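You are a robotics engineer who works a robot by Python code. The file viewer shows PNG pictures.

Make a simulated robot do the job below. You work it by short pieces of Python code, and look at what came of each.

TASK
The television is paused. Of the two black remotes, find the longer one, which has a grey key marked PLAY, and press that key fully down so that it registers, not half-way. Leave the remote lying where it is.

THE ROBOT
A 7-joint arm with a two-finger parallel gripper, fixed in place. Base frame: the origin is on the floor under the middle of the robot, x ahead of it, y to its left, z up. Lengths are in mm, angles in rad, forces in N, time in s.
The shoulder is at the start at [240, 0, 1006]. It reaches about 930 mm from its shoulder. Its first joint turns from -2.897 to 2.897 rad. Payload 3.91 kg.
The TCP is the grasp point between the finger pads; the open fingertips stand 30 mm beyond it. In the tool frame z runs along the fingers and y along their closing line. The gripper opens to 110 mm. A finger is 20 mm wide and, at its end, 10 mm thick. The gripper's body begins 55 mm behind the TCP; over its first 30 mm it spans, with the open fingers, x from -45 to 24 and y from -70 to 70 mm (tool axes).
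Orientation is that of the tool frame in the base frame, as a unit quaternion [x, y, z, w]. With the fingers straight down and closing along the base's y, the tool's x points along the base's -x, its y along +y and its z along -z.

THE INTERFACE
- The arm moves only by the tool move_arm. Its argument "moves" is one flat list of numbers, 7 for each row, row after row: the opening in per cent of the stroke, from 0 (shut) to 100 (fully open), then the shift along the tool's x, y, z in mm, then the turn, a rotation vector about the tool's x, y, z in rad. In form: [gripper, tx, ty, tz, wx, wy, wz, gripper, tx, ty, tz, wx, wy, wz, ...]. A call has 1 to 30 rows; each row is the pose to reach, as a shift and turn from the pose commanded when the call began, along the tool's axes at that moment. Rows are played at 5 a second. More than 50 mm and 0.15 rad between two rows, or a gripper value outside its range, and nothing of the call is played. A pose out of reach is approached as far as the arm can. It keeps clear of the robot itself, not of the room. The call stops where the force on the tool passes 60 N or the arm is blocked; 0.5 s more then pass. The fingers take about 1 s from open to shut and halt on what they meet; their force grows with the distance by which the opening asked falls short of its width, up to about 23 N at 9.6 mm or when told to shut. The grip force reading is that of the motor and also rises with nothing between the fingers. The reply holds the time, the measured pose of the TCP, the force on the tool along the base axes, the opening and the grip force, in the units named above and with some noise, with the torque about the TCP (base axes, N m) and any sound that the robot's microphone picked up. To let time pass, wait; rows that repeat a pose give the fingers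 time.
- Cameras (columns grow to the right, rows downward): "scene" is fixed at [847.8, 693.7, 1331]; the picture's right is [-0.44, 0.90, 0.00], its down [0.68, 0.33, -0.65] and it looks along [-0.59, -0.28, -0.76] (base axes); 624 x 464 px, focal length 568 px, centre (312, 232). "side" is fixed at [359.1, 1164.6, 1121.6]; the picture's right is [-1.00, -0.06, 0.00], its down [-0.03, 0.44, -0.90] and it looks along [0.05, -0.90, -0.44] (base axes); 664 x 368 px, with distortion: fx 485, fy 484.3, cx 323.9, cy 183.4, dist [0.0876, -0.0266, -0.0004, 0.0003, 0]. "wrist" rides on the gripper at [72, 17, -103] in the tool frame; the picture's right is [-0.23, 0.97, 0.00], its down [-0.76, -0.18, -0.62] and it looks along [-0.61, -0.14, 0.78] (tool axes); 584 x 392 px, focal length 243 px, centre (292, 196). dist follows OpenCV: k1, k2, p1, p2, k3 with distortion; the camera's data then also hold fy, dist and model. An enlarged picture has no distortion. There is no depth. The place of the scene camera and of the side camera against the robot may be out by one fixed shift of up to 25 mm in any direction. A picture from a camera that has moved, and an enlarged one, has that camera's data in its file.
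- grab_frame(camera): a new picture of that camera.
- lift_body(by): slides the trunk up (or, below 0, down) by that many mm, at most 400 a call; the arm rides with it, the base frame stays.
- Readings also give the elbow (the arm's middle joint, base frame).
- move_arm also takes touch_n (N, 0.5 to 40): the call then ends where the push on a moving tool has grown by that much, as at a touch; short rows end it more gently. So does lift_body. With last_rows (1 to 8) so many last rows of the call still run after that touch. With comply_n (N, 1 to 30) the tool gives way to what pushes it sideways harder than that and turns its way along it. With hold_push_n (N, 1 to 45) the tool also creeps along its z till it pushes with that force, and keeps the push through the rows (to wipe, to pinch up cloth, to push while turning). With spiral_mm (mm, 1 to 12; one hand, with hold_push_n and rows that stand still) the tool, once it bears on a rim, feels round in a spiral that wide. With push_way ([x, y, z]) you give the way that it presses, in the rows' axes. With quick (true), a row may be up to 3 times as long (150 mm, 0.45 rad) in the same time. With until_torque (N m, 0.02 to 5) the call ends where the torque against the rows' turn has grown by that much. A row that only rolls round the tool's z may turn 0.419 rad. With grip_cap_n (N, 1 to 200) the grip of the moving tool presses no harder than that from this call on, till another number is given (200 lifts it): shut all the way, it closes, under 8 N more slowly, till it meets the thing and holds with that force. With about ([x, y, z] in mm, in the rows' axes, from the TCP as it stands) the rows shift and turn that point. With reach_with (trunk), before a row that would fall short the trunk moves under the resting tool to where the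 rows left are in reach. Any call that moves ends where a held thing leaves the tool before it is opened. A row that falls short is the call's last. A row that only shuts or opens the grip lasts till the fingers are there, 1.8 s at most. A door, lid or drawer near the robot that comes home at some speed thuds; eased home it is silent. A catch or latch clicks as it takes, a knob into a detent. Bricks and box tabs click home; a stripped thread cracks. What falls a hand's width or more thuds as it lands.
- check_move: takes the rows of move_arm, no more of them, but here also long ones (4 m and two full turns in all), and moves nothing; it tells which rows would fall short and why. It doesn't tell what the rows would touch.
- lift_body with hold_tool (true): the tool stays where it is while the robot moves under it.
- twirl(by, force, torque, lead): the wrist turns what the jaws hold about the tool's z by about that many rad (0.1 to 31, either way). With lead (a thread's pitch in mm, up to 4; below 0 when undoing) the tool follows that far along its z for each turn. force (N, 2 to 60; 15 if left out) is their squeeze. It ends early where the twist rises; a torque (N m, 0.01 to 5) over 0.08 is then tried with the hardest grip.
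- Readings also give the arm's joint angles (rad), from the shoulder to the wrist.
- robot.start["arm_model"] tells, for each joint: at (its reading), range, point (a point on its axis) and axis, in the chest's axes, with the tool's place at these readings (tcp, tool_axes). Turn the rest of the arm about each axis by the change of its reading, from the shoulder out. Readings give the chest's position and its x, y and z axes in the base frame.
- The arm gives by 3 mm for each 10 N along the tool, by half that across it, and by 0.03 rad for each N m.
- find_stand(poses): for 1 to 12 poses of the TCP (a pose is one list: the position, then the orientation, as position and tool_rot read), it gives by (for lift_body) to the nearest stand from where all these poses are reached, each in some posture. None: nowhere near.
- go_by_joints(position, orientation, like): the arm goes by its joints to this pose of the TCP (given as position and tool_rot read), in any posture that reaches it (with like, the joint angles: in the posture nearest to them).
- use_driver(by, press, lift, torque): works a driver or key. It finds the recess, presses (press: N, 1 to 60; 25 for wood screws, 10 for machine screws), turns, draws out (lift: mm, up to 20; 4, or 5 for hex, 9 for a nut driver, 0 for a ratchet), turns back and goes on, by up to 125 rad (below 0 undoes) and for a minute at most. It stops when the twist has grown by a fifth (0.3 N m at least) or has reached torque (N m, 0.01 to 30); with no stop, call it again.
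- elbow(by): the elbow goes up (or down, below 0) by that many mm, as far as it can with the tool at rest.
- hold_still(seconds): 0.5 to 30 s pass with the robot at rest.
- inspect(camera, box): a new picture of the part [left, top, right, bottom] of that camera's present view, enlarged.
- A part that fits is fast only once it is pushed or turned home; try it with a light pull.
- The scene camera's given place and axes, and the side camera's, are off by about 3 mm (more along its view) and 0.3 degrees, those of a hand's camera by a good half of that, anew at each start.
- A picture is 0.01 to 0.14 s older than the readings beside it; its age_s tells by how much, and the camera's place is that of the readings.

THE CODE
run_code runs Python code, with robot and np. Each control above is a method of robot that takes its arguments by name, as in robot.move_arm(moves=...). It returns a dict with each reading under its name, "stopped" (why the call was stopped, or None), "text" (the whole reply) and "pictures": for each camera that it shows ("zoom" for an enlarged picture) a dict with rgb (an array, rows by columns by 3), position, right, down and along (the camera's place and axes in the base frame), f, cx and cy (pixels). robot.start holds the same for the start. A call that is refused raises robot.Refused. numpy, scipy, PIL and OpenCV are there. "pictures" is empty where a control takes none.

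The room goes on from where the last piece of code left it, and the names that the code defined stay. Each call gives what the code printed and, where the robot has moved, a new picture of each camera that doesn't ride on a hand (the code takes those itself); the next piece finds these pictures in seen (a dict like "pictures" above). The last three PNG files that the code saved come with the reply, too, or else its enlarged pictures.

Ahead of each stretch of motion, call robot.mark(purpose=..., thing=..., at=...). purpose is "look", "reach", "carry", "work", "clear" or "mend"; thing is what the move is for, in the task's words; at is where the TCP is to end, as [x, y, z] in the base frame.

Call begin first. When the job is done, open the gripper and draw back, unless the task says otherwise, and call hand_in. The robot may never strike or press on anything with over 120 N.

Request:
begin()

```text
The code runs in /workdir/runs/start0.
t: 0.0
position: [124.2, 387.7, 863.0]
tool_rot: [0.0, 1.0, 0.0, 0.0]
wrist_force: [-1.5, 1.4, -0.2]
ft_torque: [0.0, -0.01, 0.02]
opening: 109.9
gripper_force: 0.0
joint angles: [-0.798, 1.595, -1.408, 2.133, -1.464, 1.695, -0.202]
elbow: [470.0, 280.8, 1017.7]
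trunk travel left (down, up): [-521.0, 162.0]
chest position: [140.8, 0.1, 1005.8]
chest axes: [[1.0, 0.0, 0.0], [0.0, 1.0, 0.0], [0.0, 0.0, 1.0]]
at 0 s; pictures: scene, side
```

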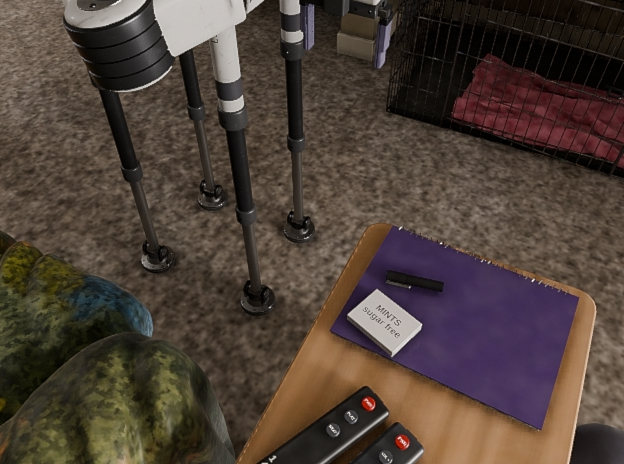

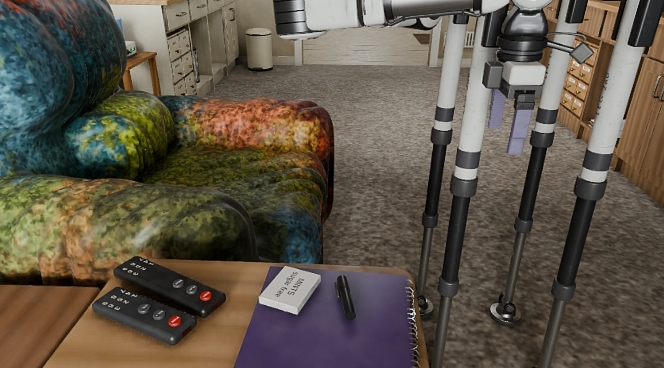

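```python
from PIL import Image
print(robot.start.keys())
print(robot.start['arm_model'])
for k,v in robot.start['pictures'].items():
    print(k,{a:b for a,b in v.items() if a!='rgb'})
z1=robot.inspect(camera='scene',box=[250,360,440,464])
z2=robot.inspect(camera='side',box=[80,245,240,355])
for z in (z1,z2):
    print(z['text']); print({a:(b if a!='rgb' else b.shape) for a,b in z['pictures']['zoom'].items()})
w=robot.grab_frame(camera='wrist')
print(w['text'])
Image.fromarray(z1['pictures']['zoom']['rgb']).save('z1.png')
Image.fromarray(z2['pictures']['zoom']['rgb']).save('z2.png')
Image.fromarray(w['pictures']['wrist']['rgb']).save('w.png')
```

```text
dict_keys(['stopped', 'text', 't', 'position', 'tool_rot', 'wrist_force', 'ft_torque', 'opening', 'gripper_force', 'joint angles', 'elbow', 'trunk travel left (down, up)', 'chest position', 'chest axes', 'pictures', 'arm_model'])
{'at': [-0.79779, 1.59453, -1.40866, 2.13227, -1.46381, 1.69506, -0.20281], 'range': [[-2.86234, 2.86234], [-1.15192, 2.16421], [-2.56563, 2.56563], [0.03491, 2.56563], [-2.86234, 2.86234], [-2.00713, 2.00713], [-3.00197, 3.00197]], 'point': [[100.0, 0.0, 100.0], [100.0, 0.0, 0.0], [175.4, 77.3, 2.6], [326.3, 281.8, 14.3], [221.9, 339.2, 32.3], [-16.1, 388.1, 62.6], [-16.1, 388.1, -7.4]], 'axis': [[0.0, 0.0, -1.0], [0.7158, -0.6983, 0.0], [0.6981, 0.7156, 0.0238], [0.0992, -0.1295, 0.9866], [-0.9719, 0.2001, 0.124], [-0.2016, -0.9795, 0.0], [0.0, 0.0, -1.0]], 'slides': [False, False, False, False, False, False, False], 'tcp': [-16.1, 388.1, -142.4], 'tool_axes': [[-1.0, 0.0001, 0.0], [0.0001, 1.0, 0.0], [0.0, 0.0, -1.0]]}
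scene {'position': array([ 847.8,  693.7, 1331. ]), 'right': array([-0.4354,  0.9002,  0.    ]), 'down': array([ 0.6833,  0.3305, -0.6511]), 'along': array([-0.5861, -0.2835, -0.759 ]), 'f': 568.0, 'cx': 312.0, 'cy': 232.0, 'age_s': 0.08}
wrist {'position': array([ 50.8, 404. , 965.3]), 'right': array([2.256e-01, 9.742e-01, 8.000e-04]), 'down': array([ 0.7607, -0.1766,  0.6247]), 'along': array([ 0.6087, -0.1403, -0.7809]), 'f': 243.2, 'cx': 292.0, 'cy': 196.0, 'age_s': 0.089}
side {'position': array([ 359.1, 1164.6, 1121.6]), 'right': array([-0.9982, -0.0595,  0.    ]), 'down': array([-0.0262,  0.4398, -0.8977]), 'along': array([ 0.0535, -0.8961, -0.4406]), 'f': 485.0, 'cx': 323.9, 'cy': 183.4, 'fy': 484.3, 'dist': array([ 0.0876, -0.0266, -0.0004,  0.0003,  0.    ]), 'model': 'radial', 'age_s': 0.102}
3.28 times; it has an f, cx and cy of its own
{'position': array([ 847.8,  693.7, 1331. ]), 'right': array([-0.4354,  0.9002,  0.    ]), 'down': array([ 0.6833,  0.3305, -0.6511]), 'along': array([-0.5861, -0.2835, -0.759 ]), 'f': 1865.3, 'cx': 203.6, 'cy': -297.9, 'age_s': 0.08, 'rgb': (464, 624, 3)}
3.39 times; it has an f, cx and cy of its own
{'position': array([ 359.1, 1164.6, 1121.6]), 'right': array([-0.9982, -0.0595,  0.    ]), 'down': array([-0.0262,  0.4398, -0.8977]), 'along': array([ 0.0535, -0.8961, -0.4406]), 'f': 1643.5, 'cx': 877.5, 'cy': -205.2, 'age_s': 0.102, 'rgb': (370, 664, 3)}
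taken
at 0 s; pictures: z1.png, z2.png, w.png
```

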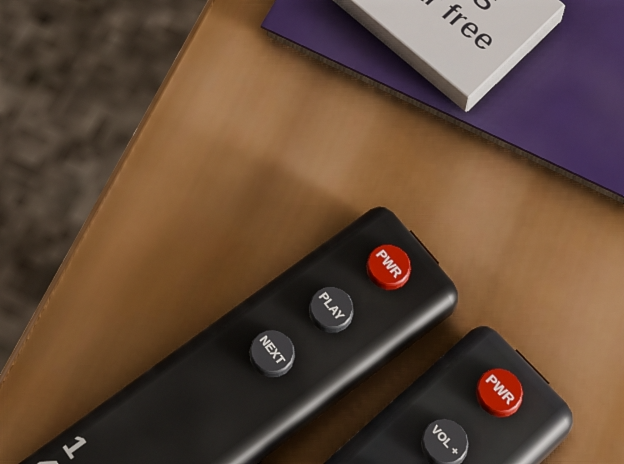

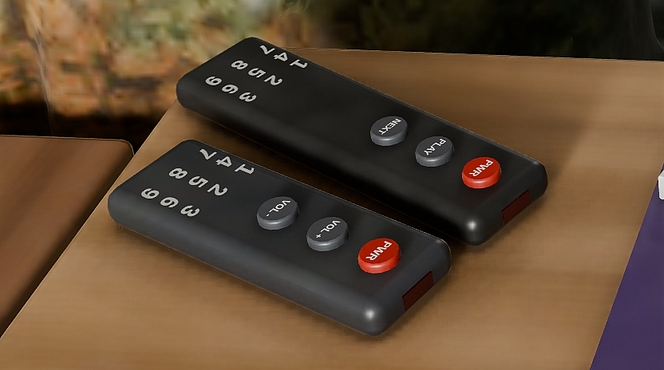

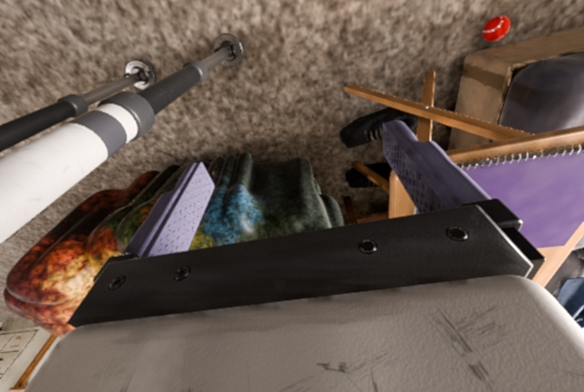

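```python
def ray(p,u,v):
    d=p['along']+p['right']*(u-p['cx'])/p['f']+p['down']*(v-p['cy'])/p.get('fy',p['f'])
    return p['position'],d/np.linalg.norm(d)
def tri(*rs):
    A=np.zeros((3,3));b=np.zeros(3)
    for o,d in rs:
        M=np.eye(3)-np.outer(d,d);A+=M;b+=M@o
    x=np.linalg.solve(A,b)
    return x,[float(np.linalg.norm(np.cross(x-o,d))) for o,d in rs]
def proj(p,X):
    d=np.array(X)-p['position'];z=d@p['along']
    return p['cx']+p['f']*(d@p['right'])/z,p['cy']+p.get('fy',p['f'])*(d@p['down'])/z
Z1=z1['pictures']['zoom'];Z2=z2['pictures']['zoom']
for n,a,b in [('PLAY',(331,307),(434,149)),('PWR',(389,264),(481,170)),('NEXT',(272,351),(389,128)),('PWR2',(500,389),(379,252)),('VOL+',(445,439),(327,230))]:
    print(n,tri(ray(Z1,*a),ray(Z2,*b)))
a=robot.inspect(camera='scene',box=[290,0,410,90])
b=robot.inspect(camera='side',box=[440,50,600,170])
c=robot.inspect(camera='side',box=[160,270,230,310])
A=a['pictures']['zoom'];B=b['pictures']['zoom'];C=c['pictures']['zoom']
Image.fromarray(A['rgb']).save('z1.png');Image.fromarray(B['rgb']).save('z2.png');Image.fromarray(C['rgb']).save('z3.png')
```

```text
PLAY (array([581.60034647, 615.84045217, 677.78283948]), [0.853359632604351, 0.8533596326042832])
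PWR (array([557.60769006, 628.65143969, 678.13867809]), [0.7765772721113351, 0.7765772721113408])
NEXT (array([605.44144432, 603.22147419, 677.90165076]), [1.0479015707534882, 1.0479015707535992])
PWR2 (array([583.44210307, 680.87054818, 678.89749797]), [0.9475819766546109, 0.9475819766549068])
VOL+ (array([608.10336644, 669.77774442, 679.06237177]), [0.867743098032514, 0.8677430980325784])
at 0 s; pictures: z1.png, z2.png, z3.png
```

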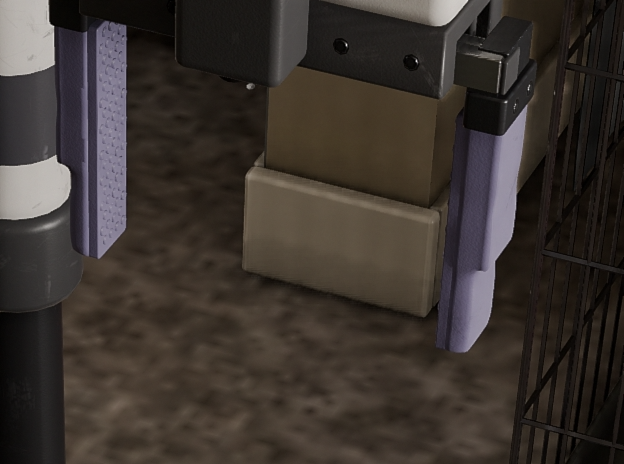

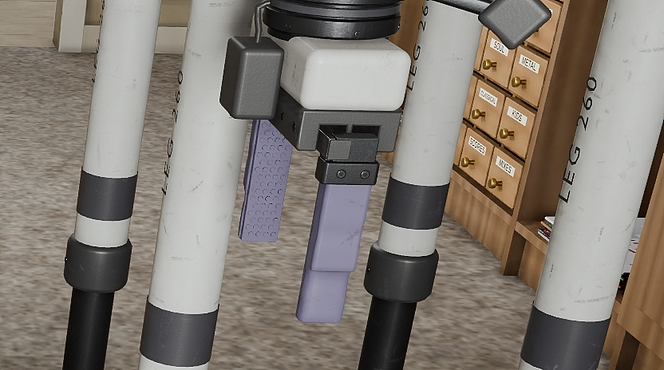

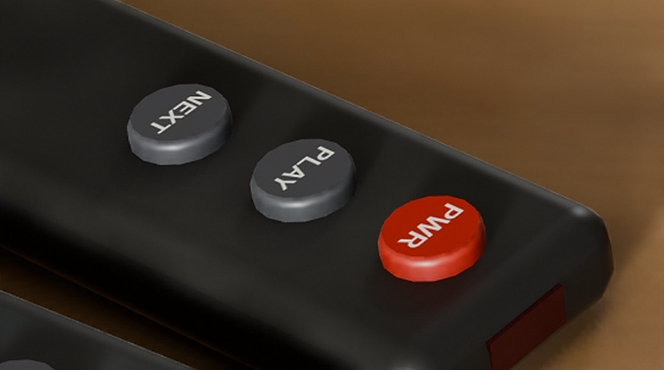

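```python
from PIL import ImageDraw
from scipy.spatial.transform import Rotation as R
P0=np.array(robot.start['position'])
def draw(p,pts,name,s=2):
    im=Image.fromarray(p['rgb']).resize((p['rgb'].shape[1]*s,p['rgb'].shape[0]*s),Image.LANCZOS);d=ImageDraw.Draw(im)
    for X in pts:
        u,v=proj(p,X);u=(u+.5)*s;v=(v+.5)*s
        d.ellipse([u-3,v-3,u+3,v+3],outline=(0,255,0))
    im.save(name)
pts=[P0+np.array([x,y,-30]) for y in (-65,-55,55,65) for x in (-10,10)]
for X in pts: print(X,np.round(proj(A,X),1),np.round(proj(B,X),1))
draw(A,pts,'z1.png');draw(B,pts,'z2.png')
```

```text
[114.2 322.7 833. ] [ 69.4 235.2] [246.  228.7]
[134.2 322.7 833. ] [ 40.5 267.1] [210.7 228.1]
[114.2 332.7 833. ] [ 98.2 242.9] [250.3 234.6]
[134.2 332.7 833. ] [ 69.6 275. ] [214.7 233.9]
[114.2 442.7 833. ] [427.4 330.1] [304.2 307.7]
[134.2 442.7 833. ] [402.2 364.6] [263.9 306.8]
[114.2 452.7 833. ] [458.5 338.4] [309.8 315.3]
[134.2 452.7 833. ] [433.6 373. ] [269.  314.4]
at 0 s; pictures: z1.png, z2.png
```

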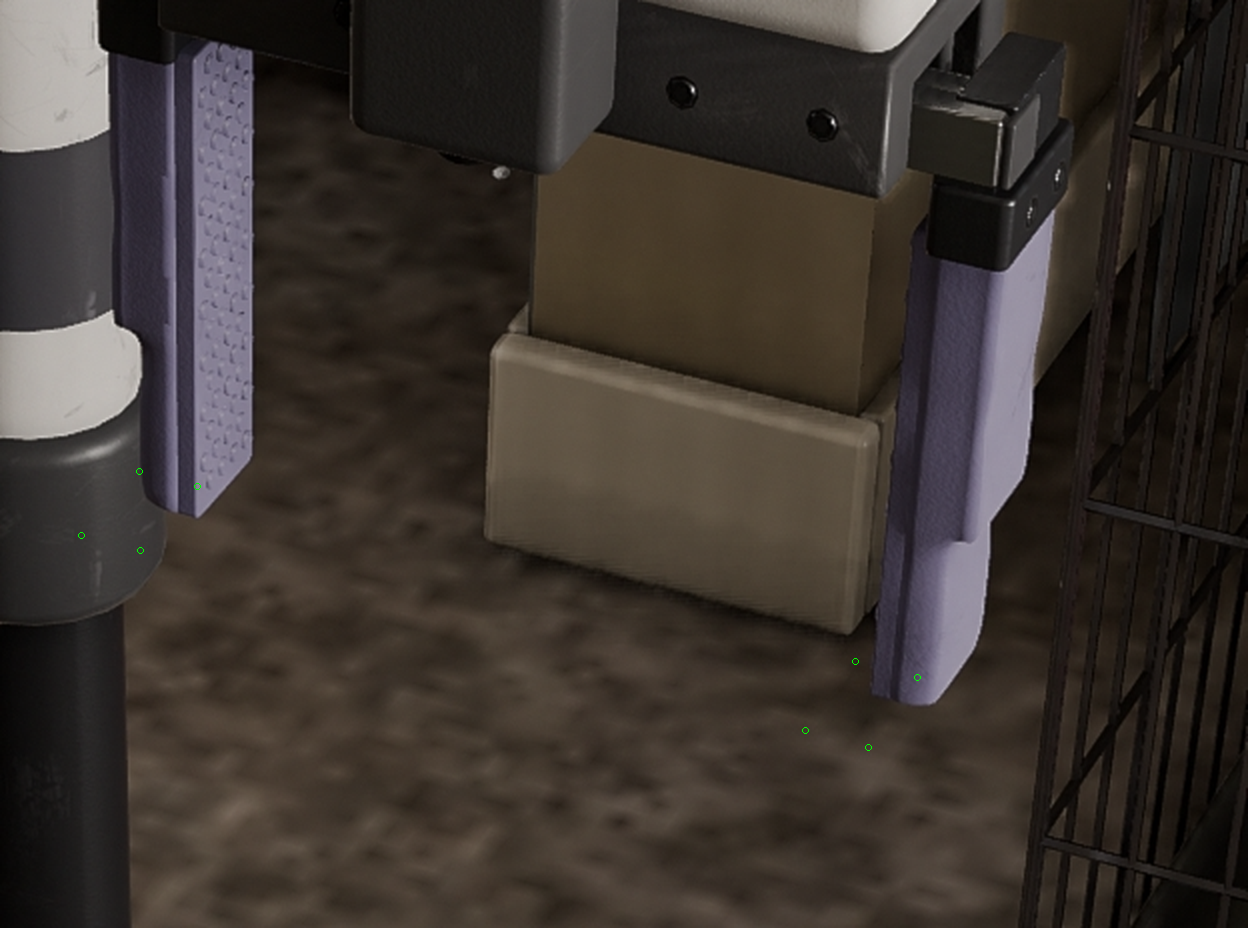

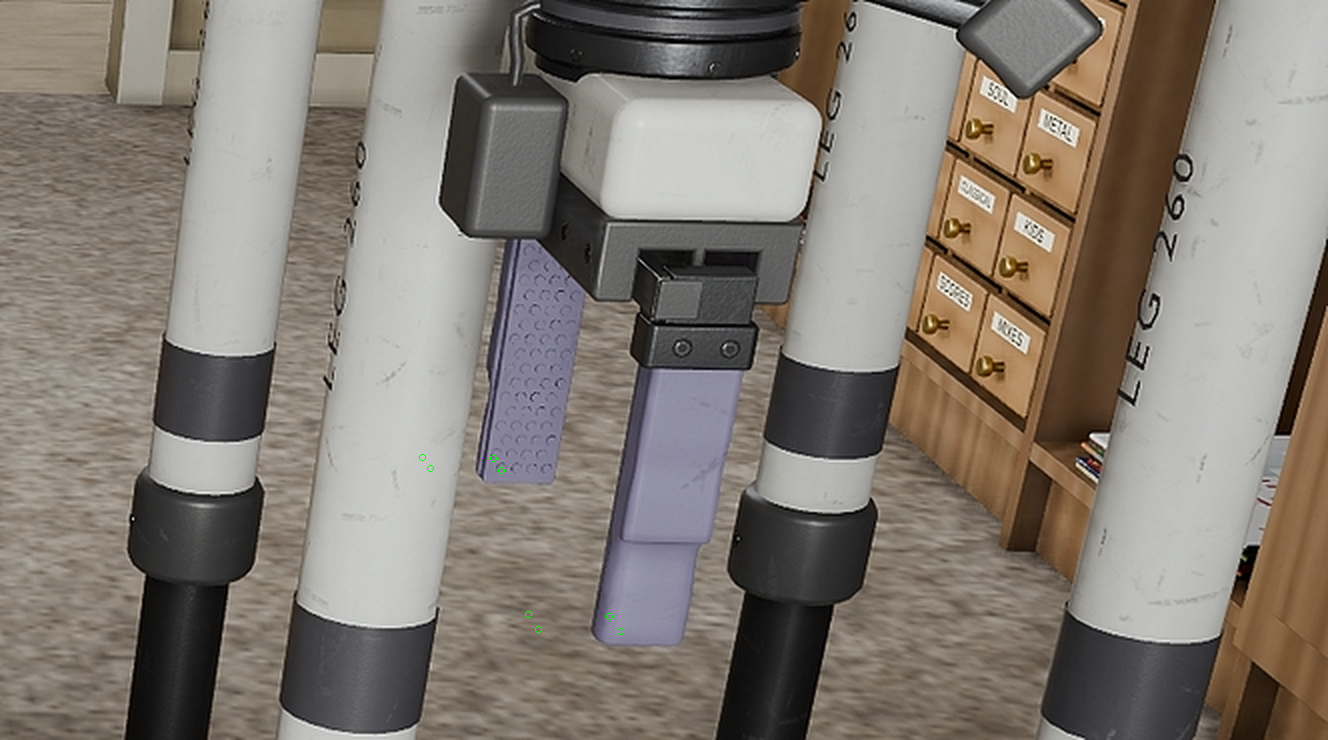

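```python
offs=[]
for X,a_,b_ in [((134.2,332.7,833),(98,258),(241.5,241)),((114.2,332.7,833),(126,227),(276.5,241.5))]:
    x,e=tri(ray(A,*a_),ray(B,*b_));print(x,e,x-np.array(X));offs.append(x-np.array(X))
off=np.mean(offs,0)
key_c=tri(ray(Z1,331,307),ray(C,302,169));print(key_c)
key=key_c[0]-off;print('key',key)
S=robot.start['pictures']['scene'];D=robot.start['pictures']['side']
import cv2
def rayD(u,v):
    K=np.array([[D['f'],0,D['cx']],[0,D['fy'],D['cy']],[0,0,1]])
    x,y=cv2.undistortPoints(np.array([[[u,v]]],float),K,D['dist'])[0,0]
    d=D['along']+D['right']*x+D['down']*y
    return D['position'],d/np.linalg.norm(d)
print('leg collar',tri(ray(S,233,120),rayD(463,187)))
print('leg collar2',tri(ray(S,246,216),rayD(450,289)))
print('elbow bottom',tri(ray(S,130,65),rayD(303,33)))
print('mints',tri(ray(S,385,320),rayD(291,287)))
for yaw in (0,-0.49,1.08,0.5):
    q=(R.from_euler('z',yaw)*R.from_quat([0,1,0,0])).as_quat()
    print(yaw,robot.find_stand(poses=[[*(key+[0,0,90]),*q],[*(key+[0,0,20]),*q]])['text'])
```

```text
[118.99455317 334.8827336  830.32005867] [0.5860559265761583, 0.5860559265761056] [-15.20544683   2.1827336   -2.67994133]
[ 99.52398017 335.15796903 830.5184135 ] [0.5674140751753617, 0.5674140751750599] [-14.67601983   2.45796903  -2.4815865 ]
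(array([581.66332402, 615.77294151, 678.43435861]), [1.0842358691140452, 1.0842358691138734])
key [596.60405735 613.45259019 681.01512252]
leg collar (array([105.95309376, 161.76610906, 626.13463278]), [2.7425455012487805, 2.742545501248637])
leg collar2 (array([102.74081066, 160.15108747, 339.13593221]), [1.8706102182837276, 1.8706102182836883])
elbow bottom (array([448.5206239 , 281.01726112, 980.76953218]), [0.1816330003140393, 0.18163300031399085])
mints (array([440.31717288, 604.93424935, 678.25733592]), [0.4424337421024191, 0.44243374210227737])
0 by: None
-0.49 by: None
1.08 by: None
0.5 by: None
at 0 s; pictures: scene, side
```

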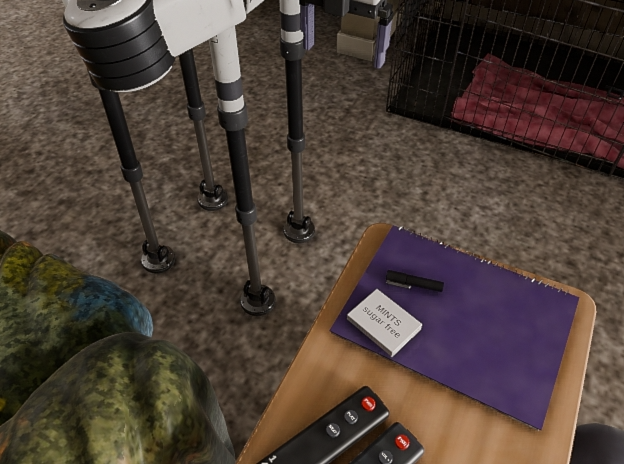

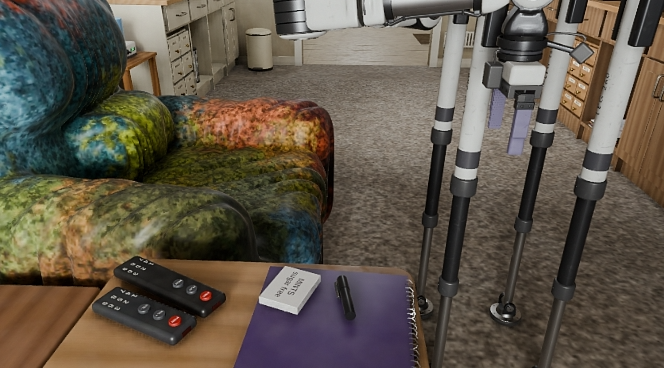

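```python
R0=R.from_quat([0,1,0,0])
az=np.deg2rad(62);out=np.array([np.cos(az),np.sin(az),0]);ax=np.array([np.sin(az),-np.cos(az),0])
def ori(yaw,lean): return R.from_rotvec(ax*np.deg2rad(lean))*R.from_euler('z',np.deg2rad(yaw))*R0
print(ori(62,10).as_matrix())
def row(g,P,Q,Pc,Qc): return [g,*Qc.inv().apply(np.array(P)-Pc),*(Qc.inv()*Q).as_rotvec()]
for yaw in (62,-28):
  for lean in (0,3,6,9,12,16):
    Q=ori(yaw,lean);z=Q.apply([0,0,1])
    ps=[key-30*z+[0,0,h] for h in (50,-8)]
    print(yaw,lean,robot.find_stand(poses=[[*p,*Q.as_quat()] for p in ps])['text'])
    print('   ',robot.check_move(moves=[float(x) for p in ps for x in row(0,p,Q,P0,R0)])['text'])
```

```text
[[-4.62339235e-01 -8.82947593e-01  8.15228813e-02]
 [-8.69533635e-01  4.69471563e-01  1.53322240e-01]
 [-1.73648178e-01 -1.38777878e-17 -9.84807753e-01]]
62 0 by: None
    every row is in reach
62 3 by: None
    every row is in reach
62 6 by: None
    every row is in reach
62 9 by: 0.0
    every row is in reach
62 12 by: 0.0
    every row is in reach
62 16 by: -100.0
    every row is in reach
-28 0 by: None
    every row is in reach
-28 3 by: None
    every row is in reach
-28 6 by: None
    every row is in reach
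-28 9 by: 0.0
    every row is in reach
-28 12 by: 0.0
    every row is in reach
-28 16 by: -100.0
    every row is in reach
at 0 s; pictures: scene, side
```

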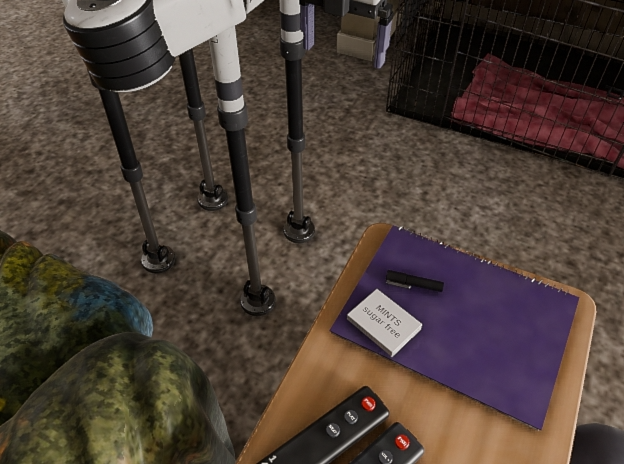

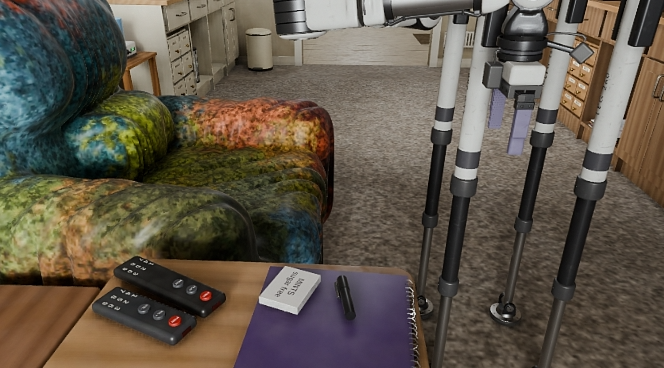

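```python
Q=ori(-28,10)
tipT=np.array([0,-7,30.])
hover=key+[0,0,30]-Q.apply(tipT)
N=18
rv=(R0.inv()*Q).as_rotvec()
rows=[]
for i in range(1,N+1):
    t=i/N;s=t*t*(3-2*t)
    p=P0+(hover-P0)*np.array([s,s,s**2])
    rows+=row(max(0,100*(1-i/10)),p,R0*R.from_rotvec(rv*s),P0,R0)
rows=[float(x) for x in rows]
print(hover,np.linalg.norm(np.diff(np.array(rows).reshape(-1,7)[:,1:4],axis=0),axis=1).max())
ck=robot.check_move(moves=rows)['text'];print(ck)
if 'every row is in reach' in ck:
    robot.mark(purpose='reach',thing='the grey PLAY key of the longer black remote',at=[float(x) for x in hover])
    r=robot.move_arm(moves=rows);print(r['text'])
    w=robot.grab_frame(camera='wrist')['pictures']['wrist']
    u,v=proj(w,key);print(u,v)
    W=robot.inspect(camera='wrist',box=[int(u-75),int(v-45),int(u+75),int(v+55)])['pictures']['zoom']
    A2=robot.inspect(camera='scene',box=[290,370,410,460])['pictures']['zoom']
    B2=robot.inspect(camera='side',box=[125,240,255,312])['pictures']['zoom']
    Pm=np.array(r['position']);Qm=R.from_quat(r['tool_rot'])
    tips=[Pm+Qm.apply([x,y,30]) for x in (-10,10) for y in (-10,0,10)]
    draw(W,tips+[key],'z1.png');draw(A2,[t+off for t in tips+[key]],'z2.png');draw(B2,[t+off for t in tips+[key]],'z3.png')
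```

```text
[597.39474555 614.93965842 741.77489236] 44.905938269661455
every row is in reach
t: 4.0
position: [597.8, 614.7, 741.3]
tool_rot: [0.242, 0.966, 0.084, 0.019]
wrist_force: [-0.1, 0.8, -1.5]
ft_torque: [-0.01, 0.01, -0.01]
opening: 0.1
gripper_force: 18.0
joint angles: [-0.59, 1.445, -1.534, 0.901, -1.761, 1.363, -1.152]
elbow: [513.8, 232.3, 966.3]
joints allow a turn about the tool's z of: [4.189, -1.745]
trunk travel left (down, up): [-521.0, 162.0]
chest position: [140.2, 0.6, 1010.7]
chest axes: [[1.0, 0.0, 0.0], [0.0, 1.0, 0.0], [0.0, 0.0, 1.0]]
278.8247908286743 139.97661592628097
at 4 s; pictures: scene, side, z1.png, z2.png, z3.png
```

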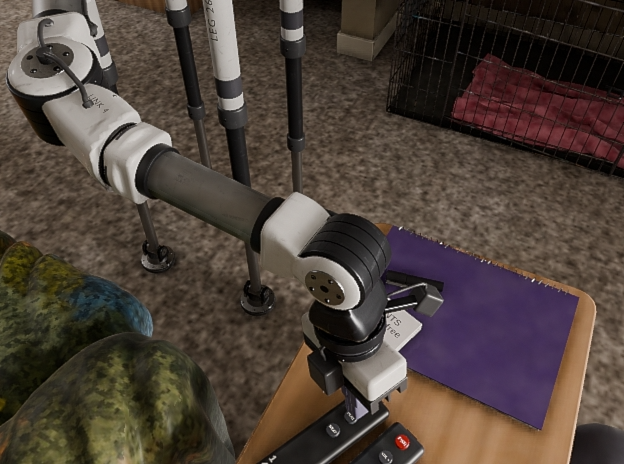

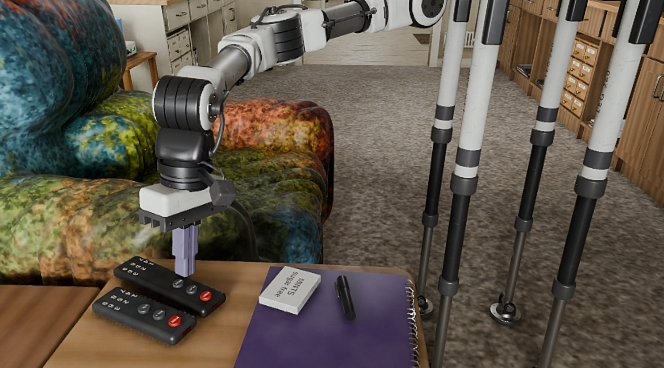

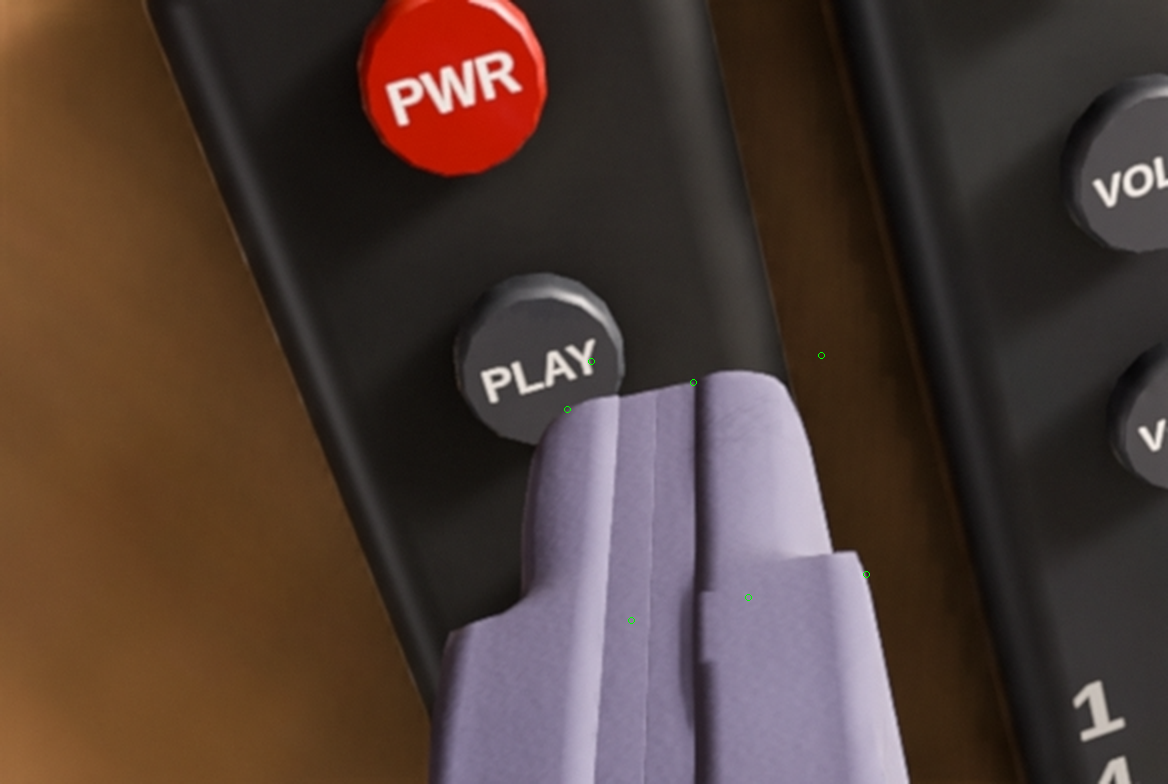

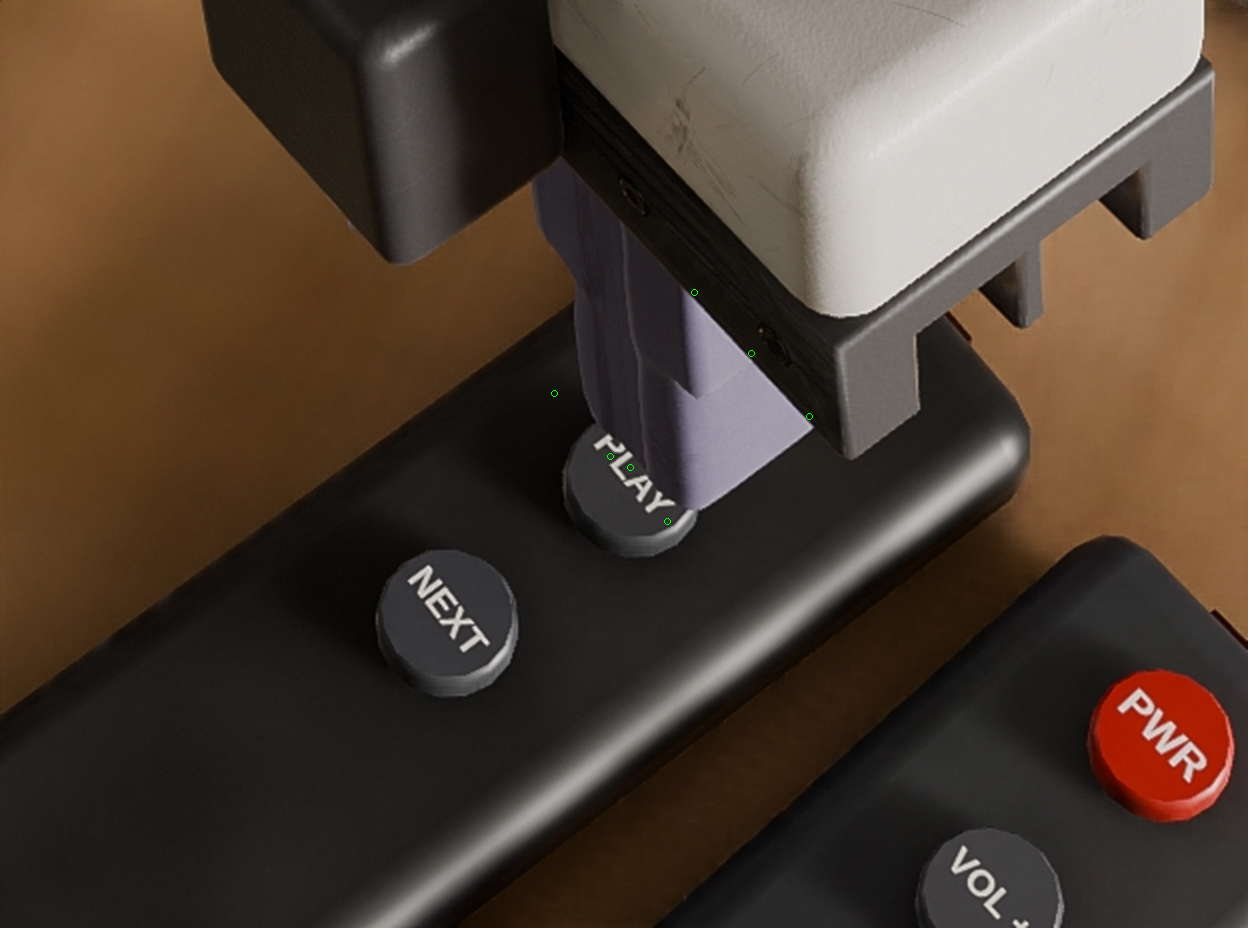

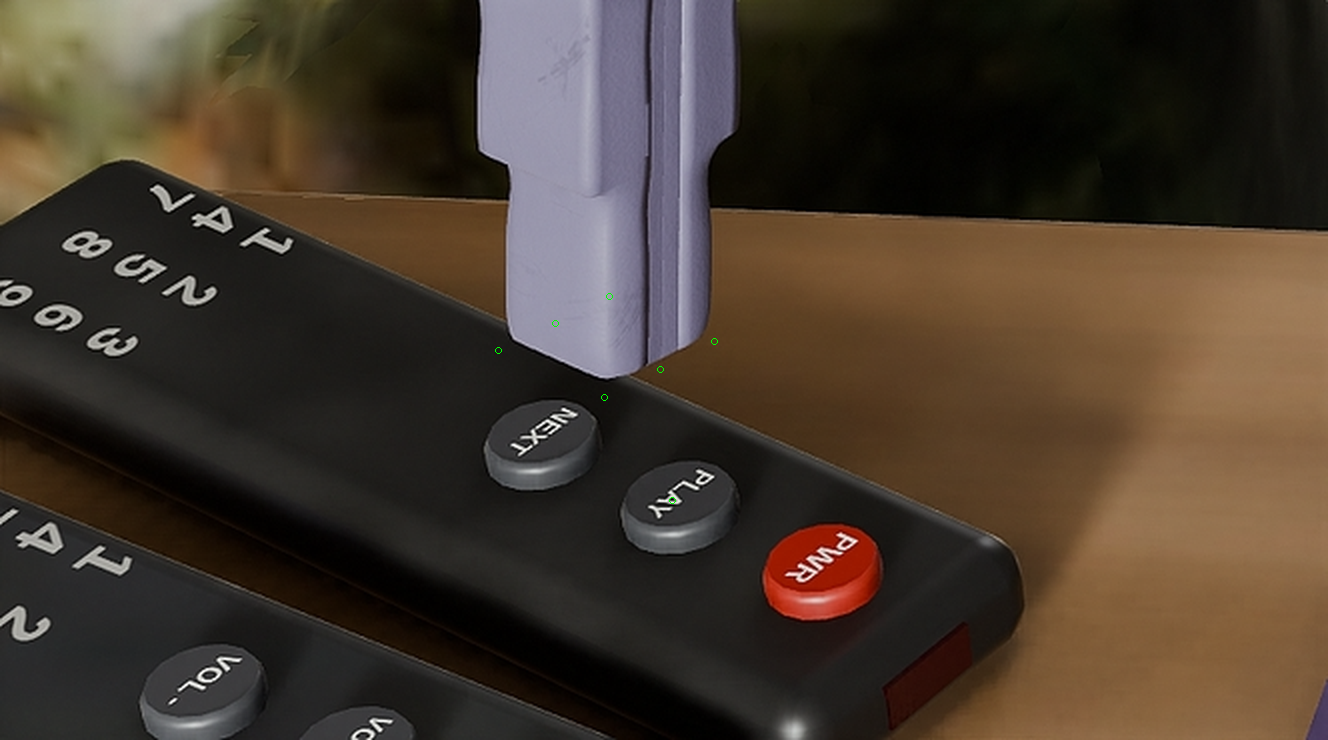

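```python
corr=-2.0*out
depths=[5,10,15,20,24.5,27.5,29.5]+list(np.arange(30.7,41,1.2))
rows=[]
for d in depths:
    rows+=row(0,hover+corr*min(1,d/20)-[0,0,d],Q,hover,Q)
robot.mark(purpose='work',thing='the grey PLAY key of the longer black remote',at=[float(x) for x in hover+corr-[0,0,35]])
r=robot.move_arm(moves=[float(x) for x in rows],touch_n=9);print(r['text'])
B3=robot.inspect(camera='side',box=[140,255,240,310])['pictures']['zoom']
W3=robot.inspect(camera='wrist',box=[215,95,365,195])['pictures']['zoom']
A3=robot.inspect(camera='scene',box=[290,370,410,460])['pictures']['zoom']
draw(W3,[],'z1.png');draw(A3,[],'z2.png');draw(B3,[],'z3.png')
```

```text
t: 7.9
position: [595.3, 612.8, 706.8]
tool_rot: [0.242, 0.966, 0.084, 0.021]
wrist_force: [1.2, 0.5, 4.7]
ft_torque: [-0.02, 0.0, 0.03]
opening: 0.1
gripper_force: 17.7
joint angles: [-0.597, 1.4, -1.559, 0.88, -1.78, 1.312, -1.157]
elbow: [513.6, 232.5, 948.2]
joints allow a turn about the tool's z of: [4.189, -1.745]
trunk travel left (down, up): [-525.0, 157.0]
chest position: [140.0, 0.4, 1010.7]
chest axes: [[1.0, 0.0, 0.0002], [0.0, 1.0, 0.0002], [-0.0002, -0.0002, 1.0]]
heard: click
stopped in row 16: the force on the tool changed by as much as was asked; the commanded pose now lies on the row's line, as far along as the tool got
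at 8 s; pictures: scene, side, z1.png, z2.png, z3.png
```

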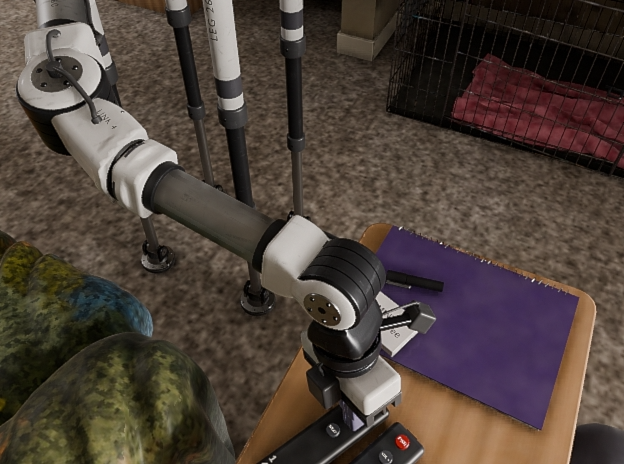

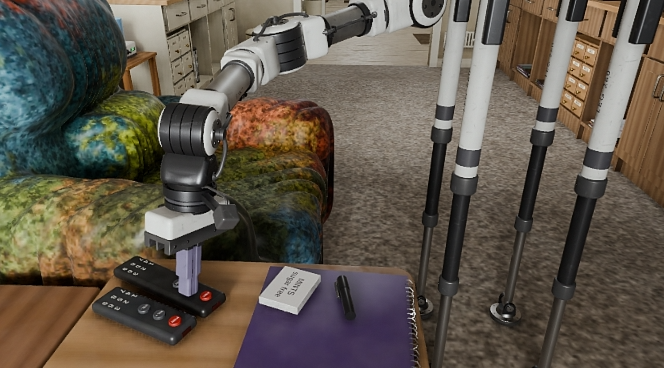

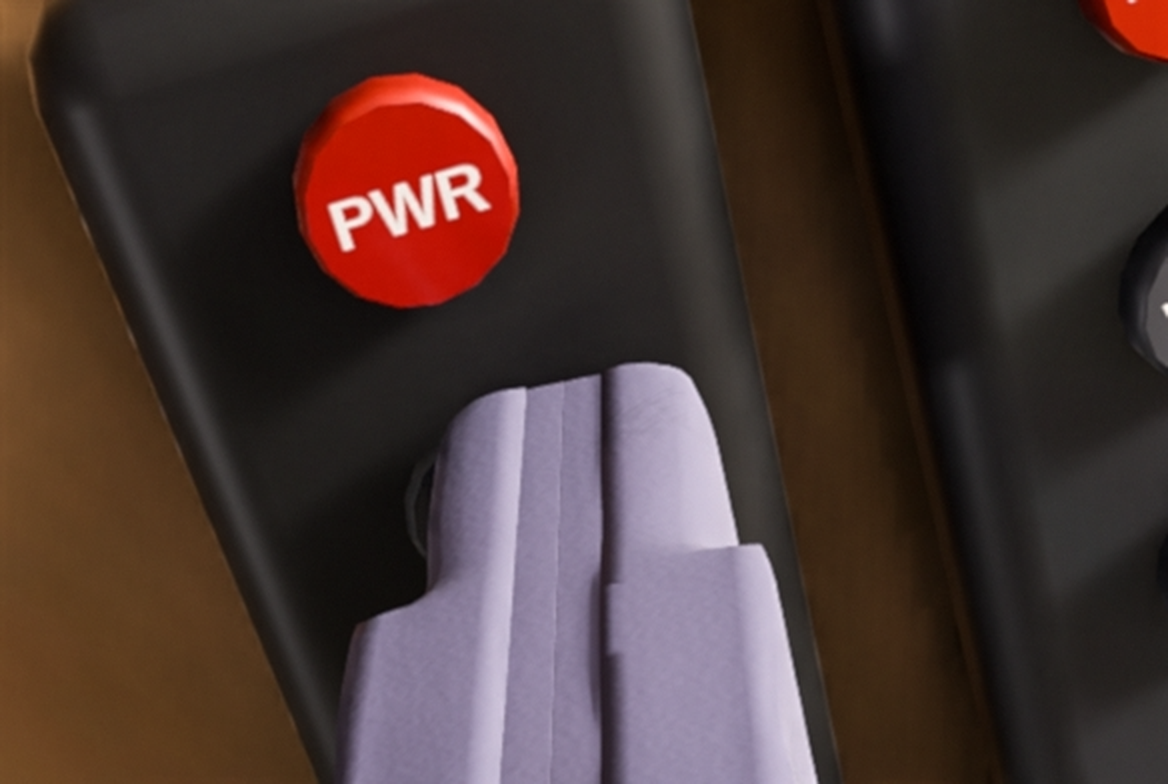

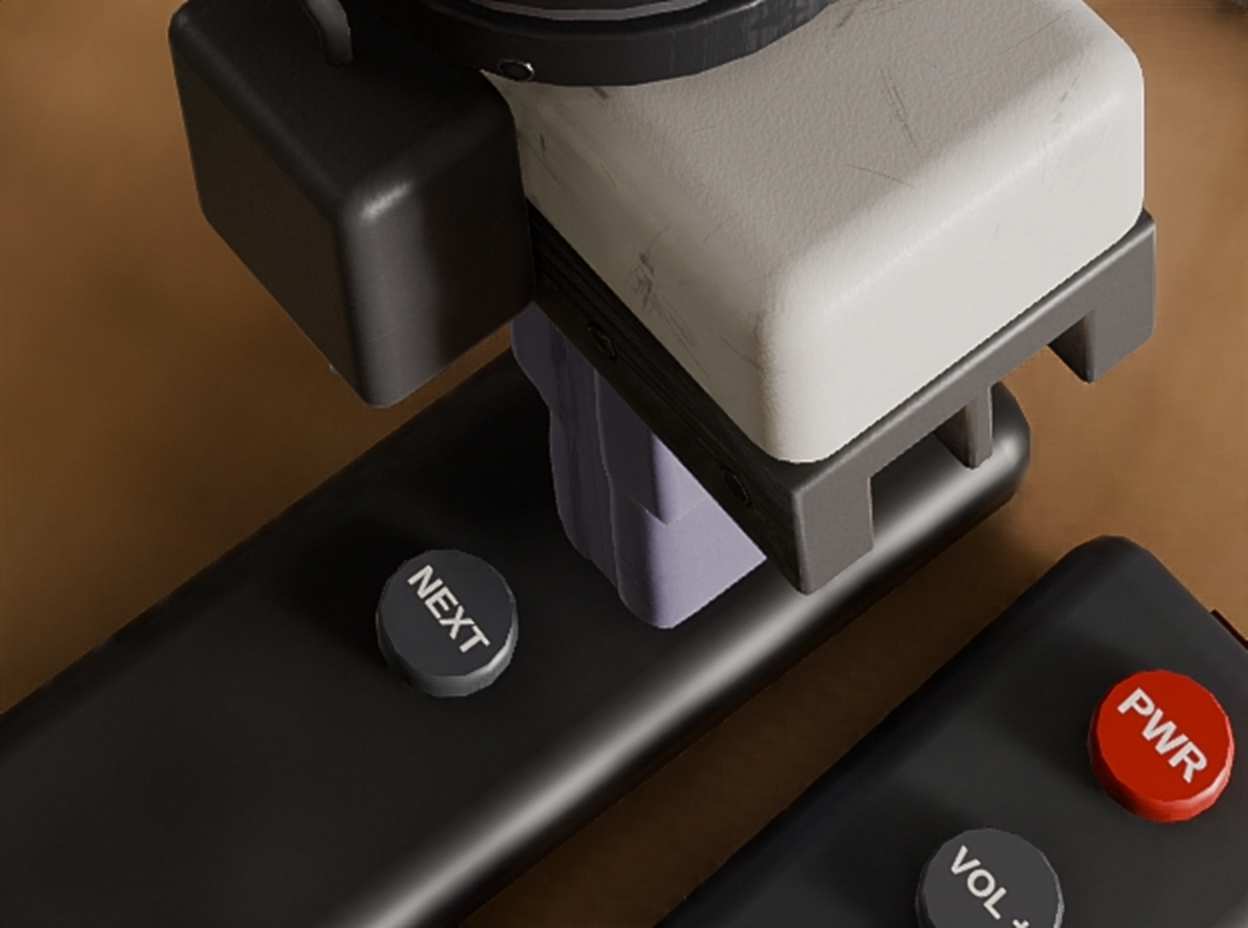

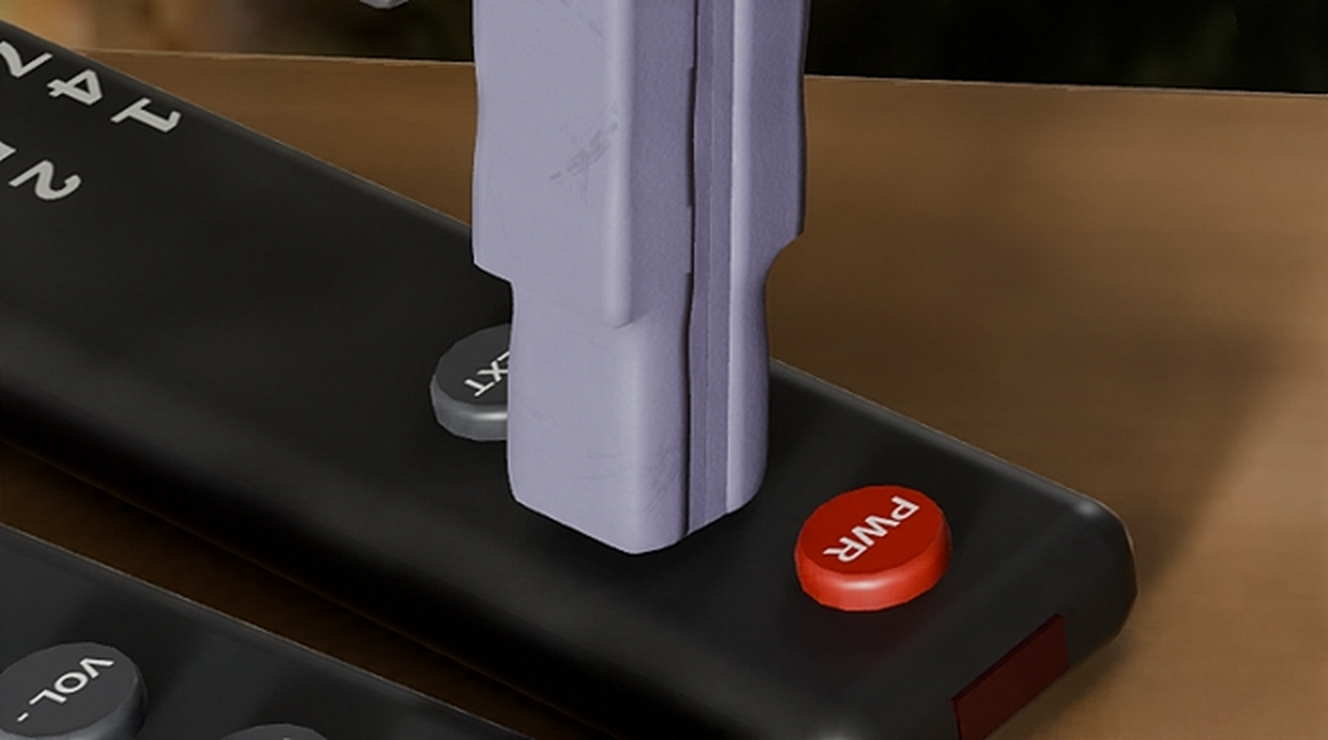

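```python
Pc=np.array(r['position'])
rows=[]
for g,h,b in [(0,8,0),(0,25,1),(20,50,7),(50,78,17),(80,102,28),(100,116,36),(100,120,40)]:
    end=Pc+[0,0,h]-b*out
    rows+=row(g,end,Q,Pc,Q)
robot.mark(purpose='clear',thing='the grey PLAY key of the longer black remote',at=[float(x) for x in end])
r=robot.move_arm(moves=[float(x) for x in rows]);print(r['text'])
E=robot.inspect(camera='side',box=[80,245,240,355])['pictures']['zoom']
Image.fromarray(np.vstack([Z2['rgb'],E['rgb']])).save('cmp.png')
Image.fromarray(robot.grab_frame(camera='wrist')['pictures']['wrist']['rgb']).save('w.png')
```

```text
t: 9.8
position: [578.3, 576.9, 826.5]
tool_rot: [0.242, 0.966, 0.088, 0.022]
wrist_force: [0.2, 0.3, 0.2]
ft_torque: [-0.03, -0.03, 0.01]
opening: 109.9
gripper_force: 0.1
joint angles: [-0.436, 1.557, -1.497, 1.208, -1.707, 1.482, -1.007]
elbow: [550.0, 184.9, 1008.2]
joints allow a turn about the tool's z of: [4.014, -1.92]
trunk travel left (down, up): [-525.0, 157.0]
chest position: [140.2, 0.6, 1010.7]
chest axes: [[1.0, 0.0, 0.0], [0.0, 1.0, 0.0], [0.0, 0.0, 1.0]]
at 10 s; pictures: scene, side, cmp.png, w.png
```

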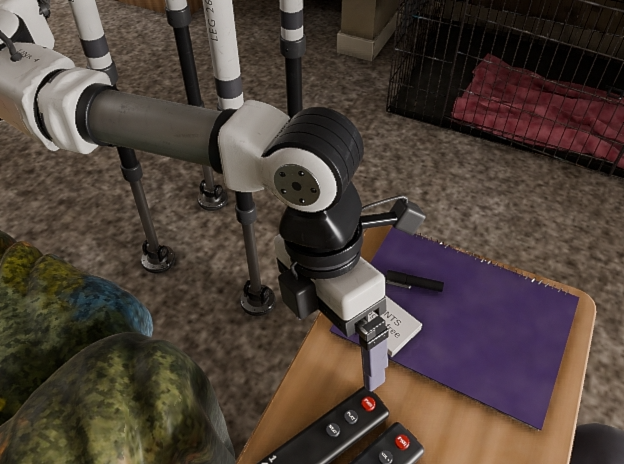

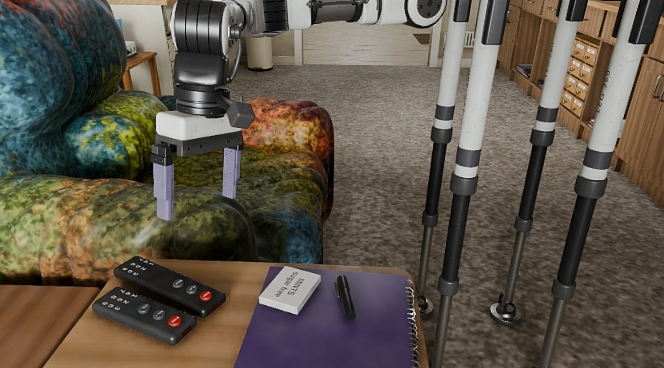

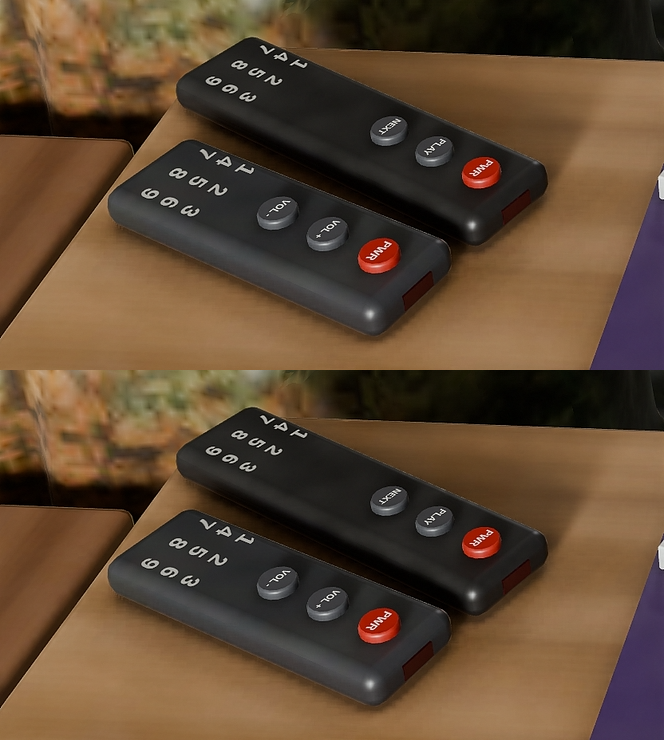

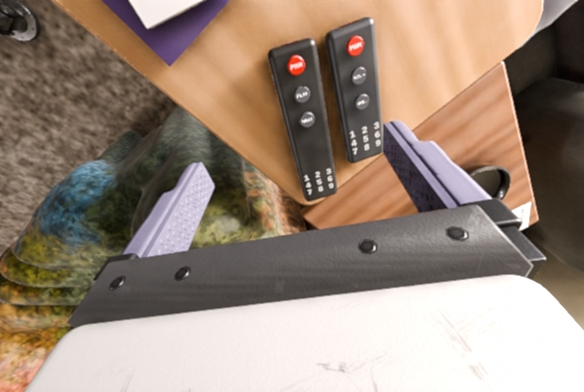

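Request:
hand_in()

```text
Handed in.
```

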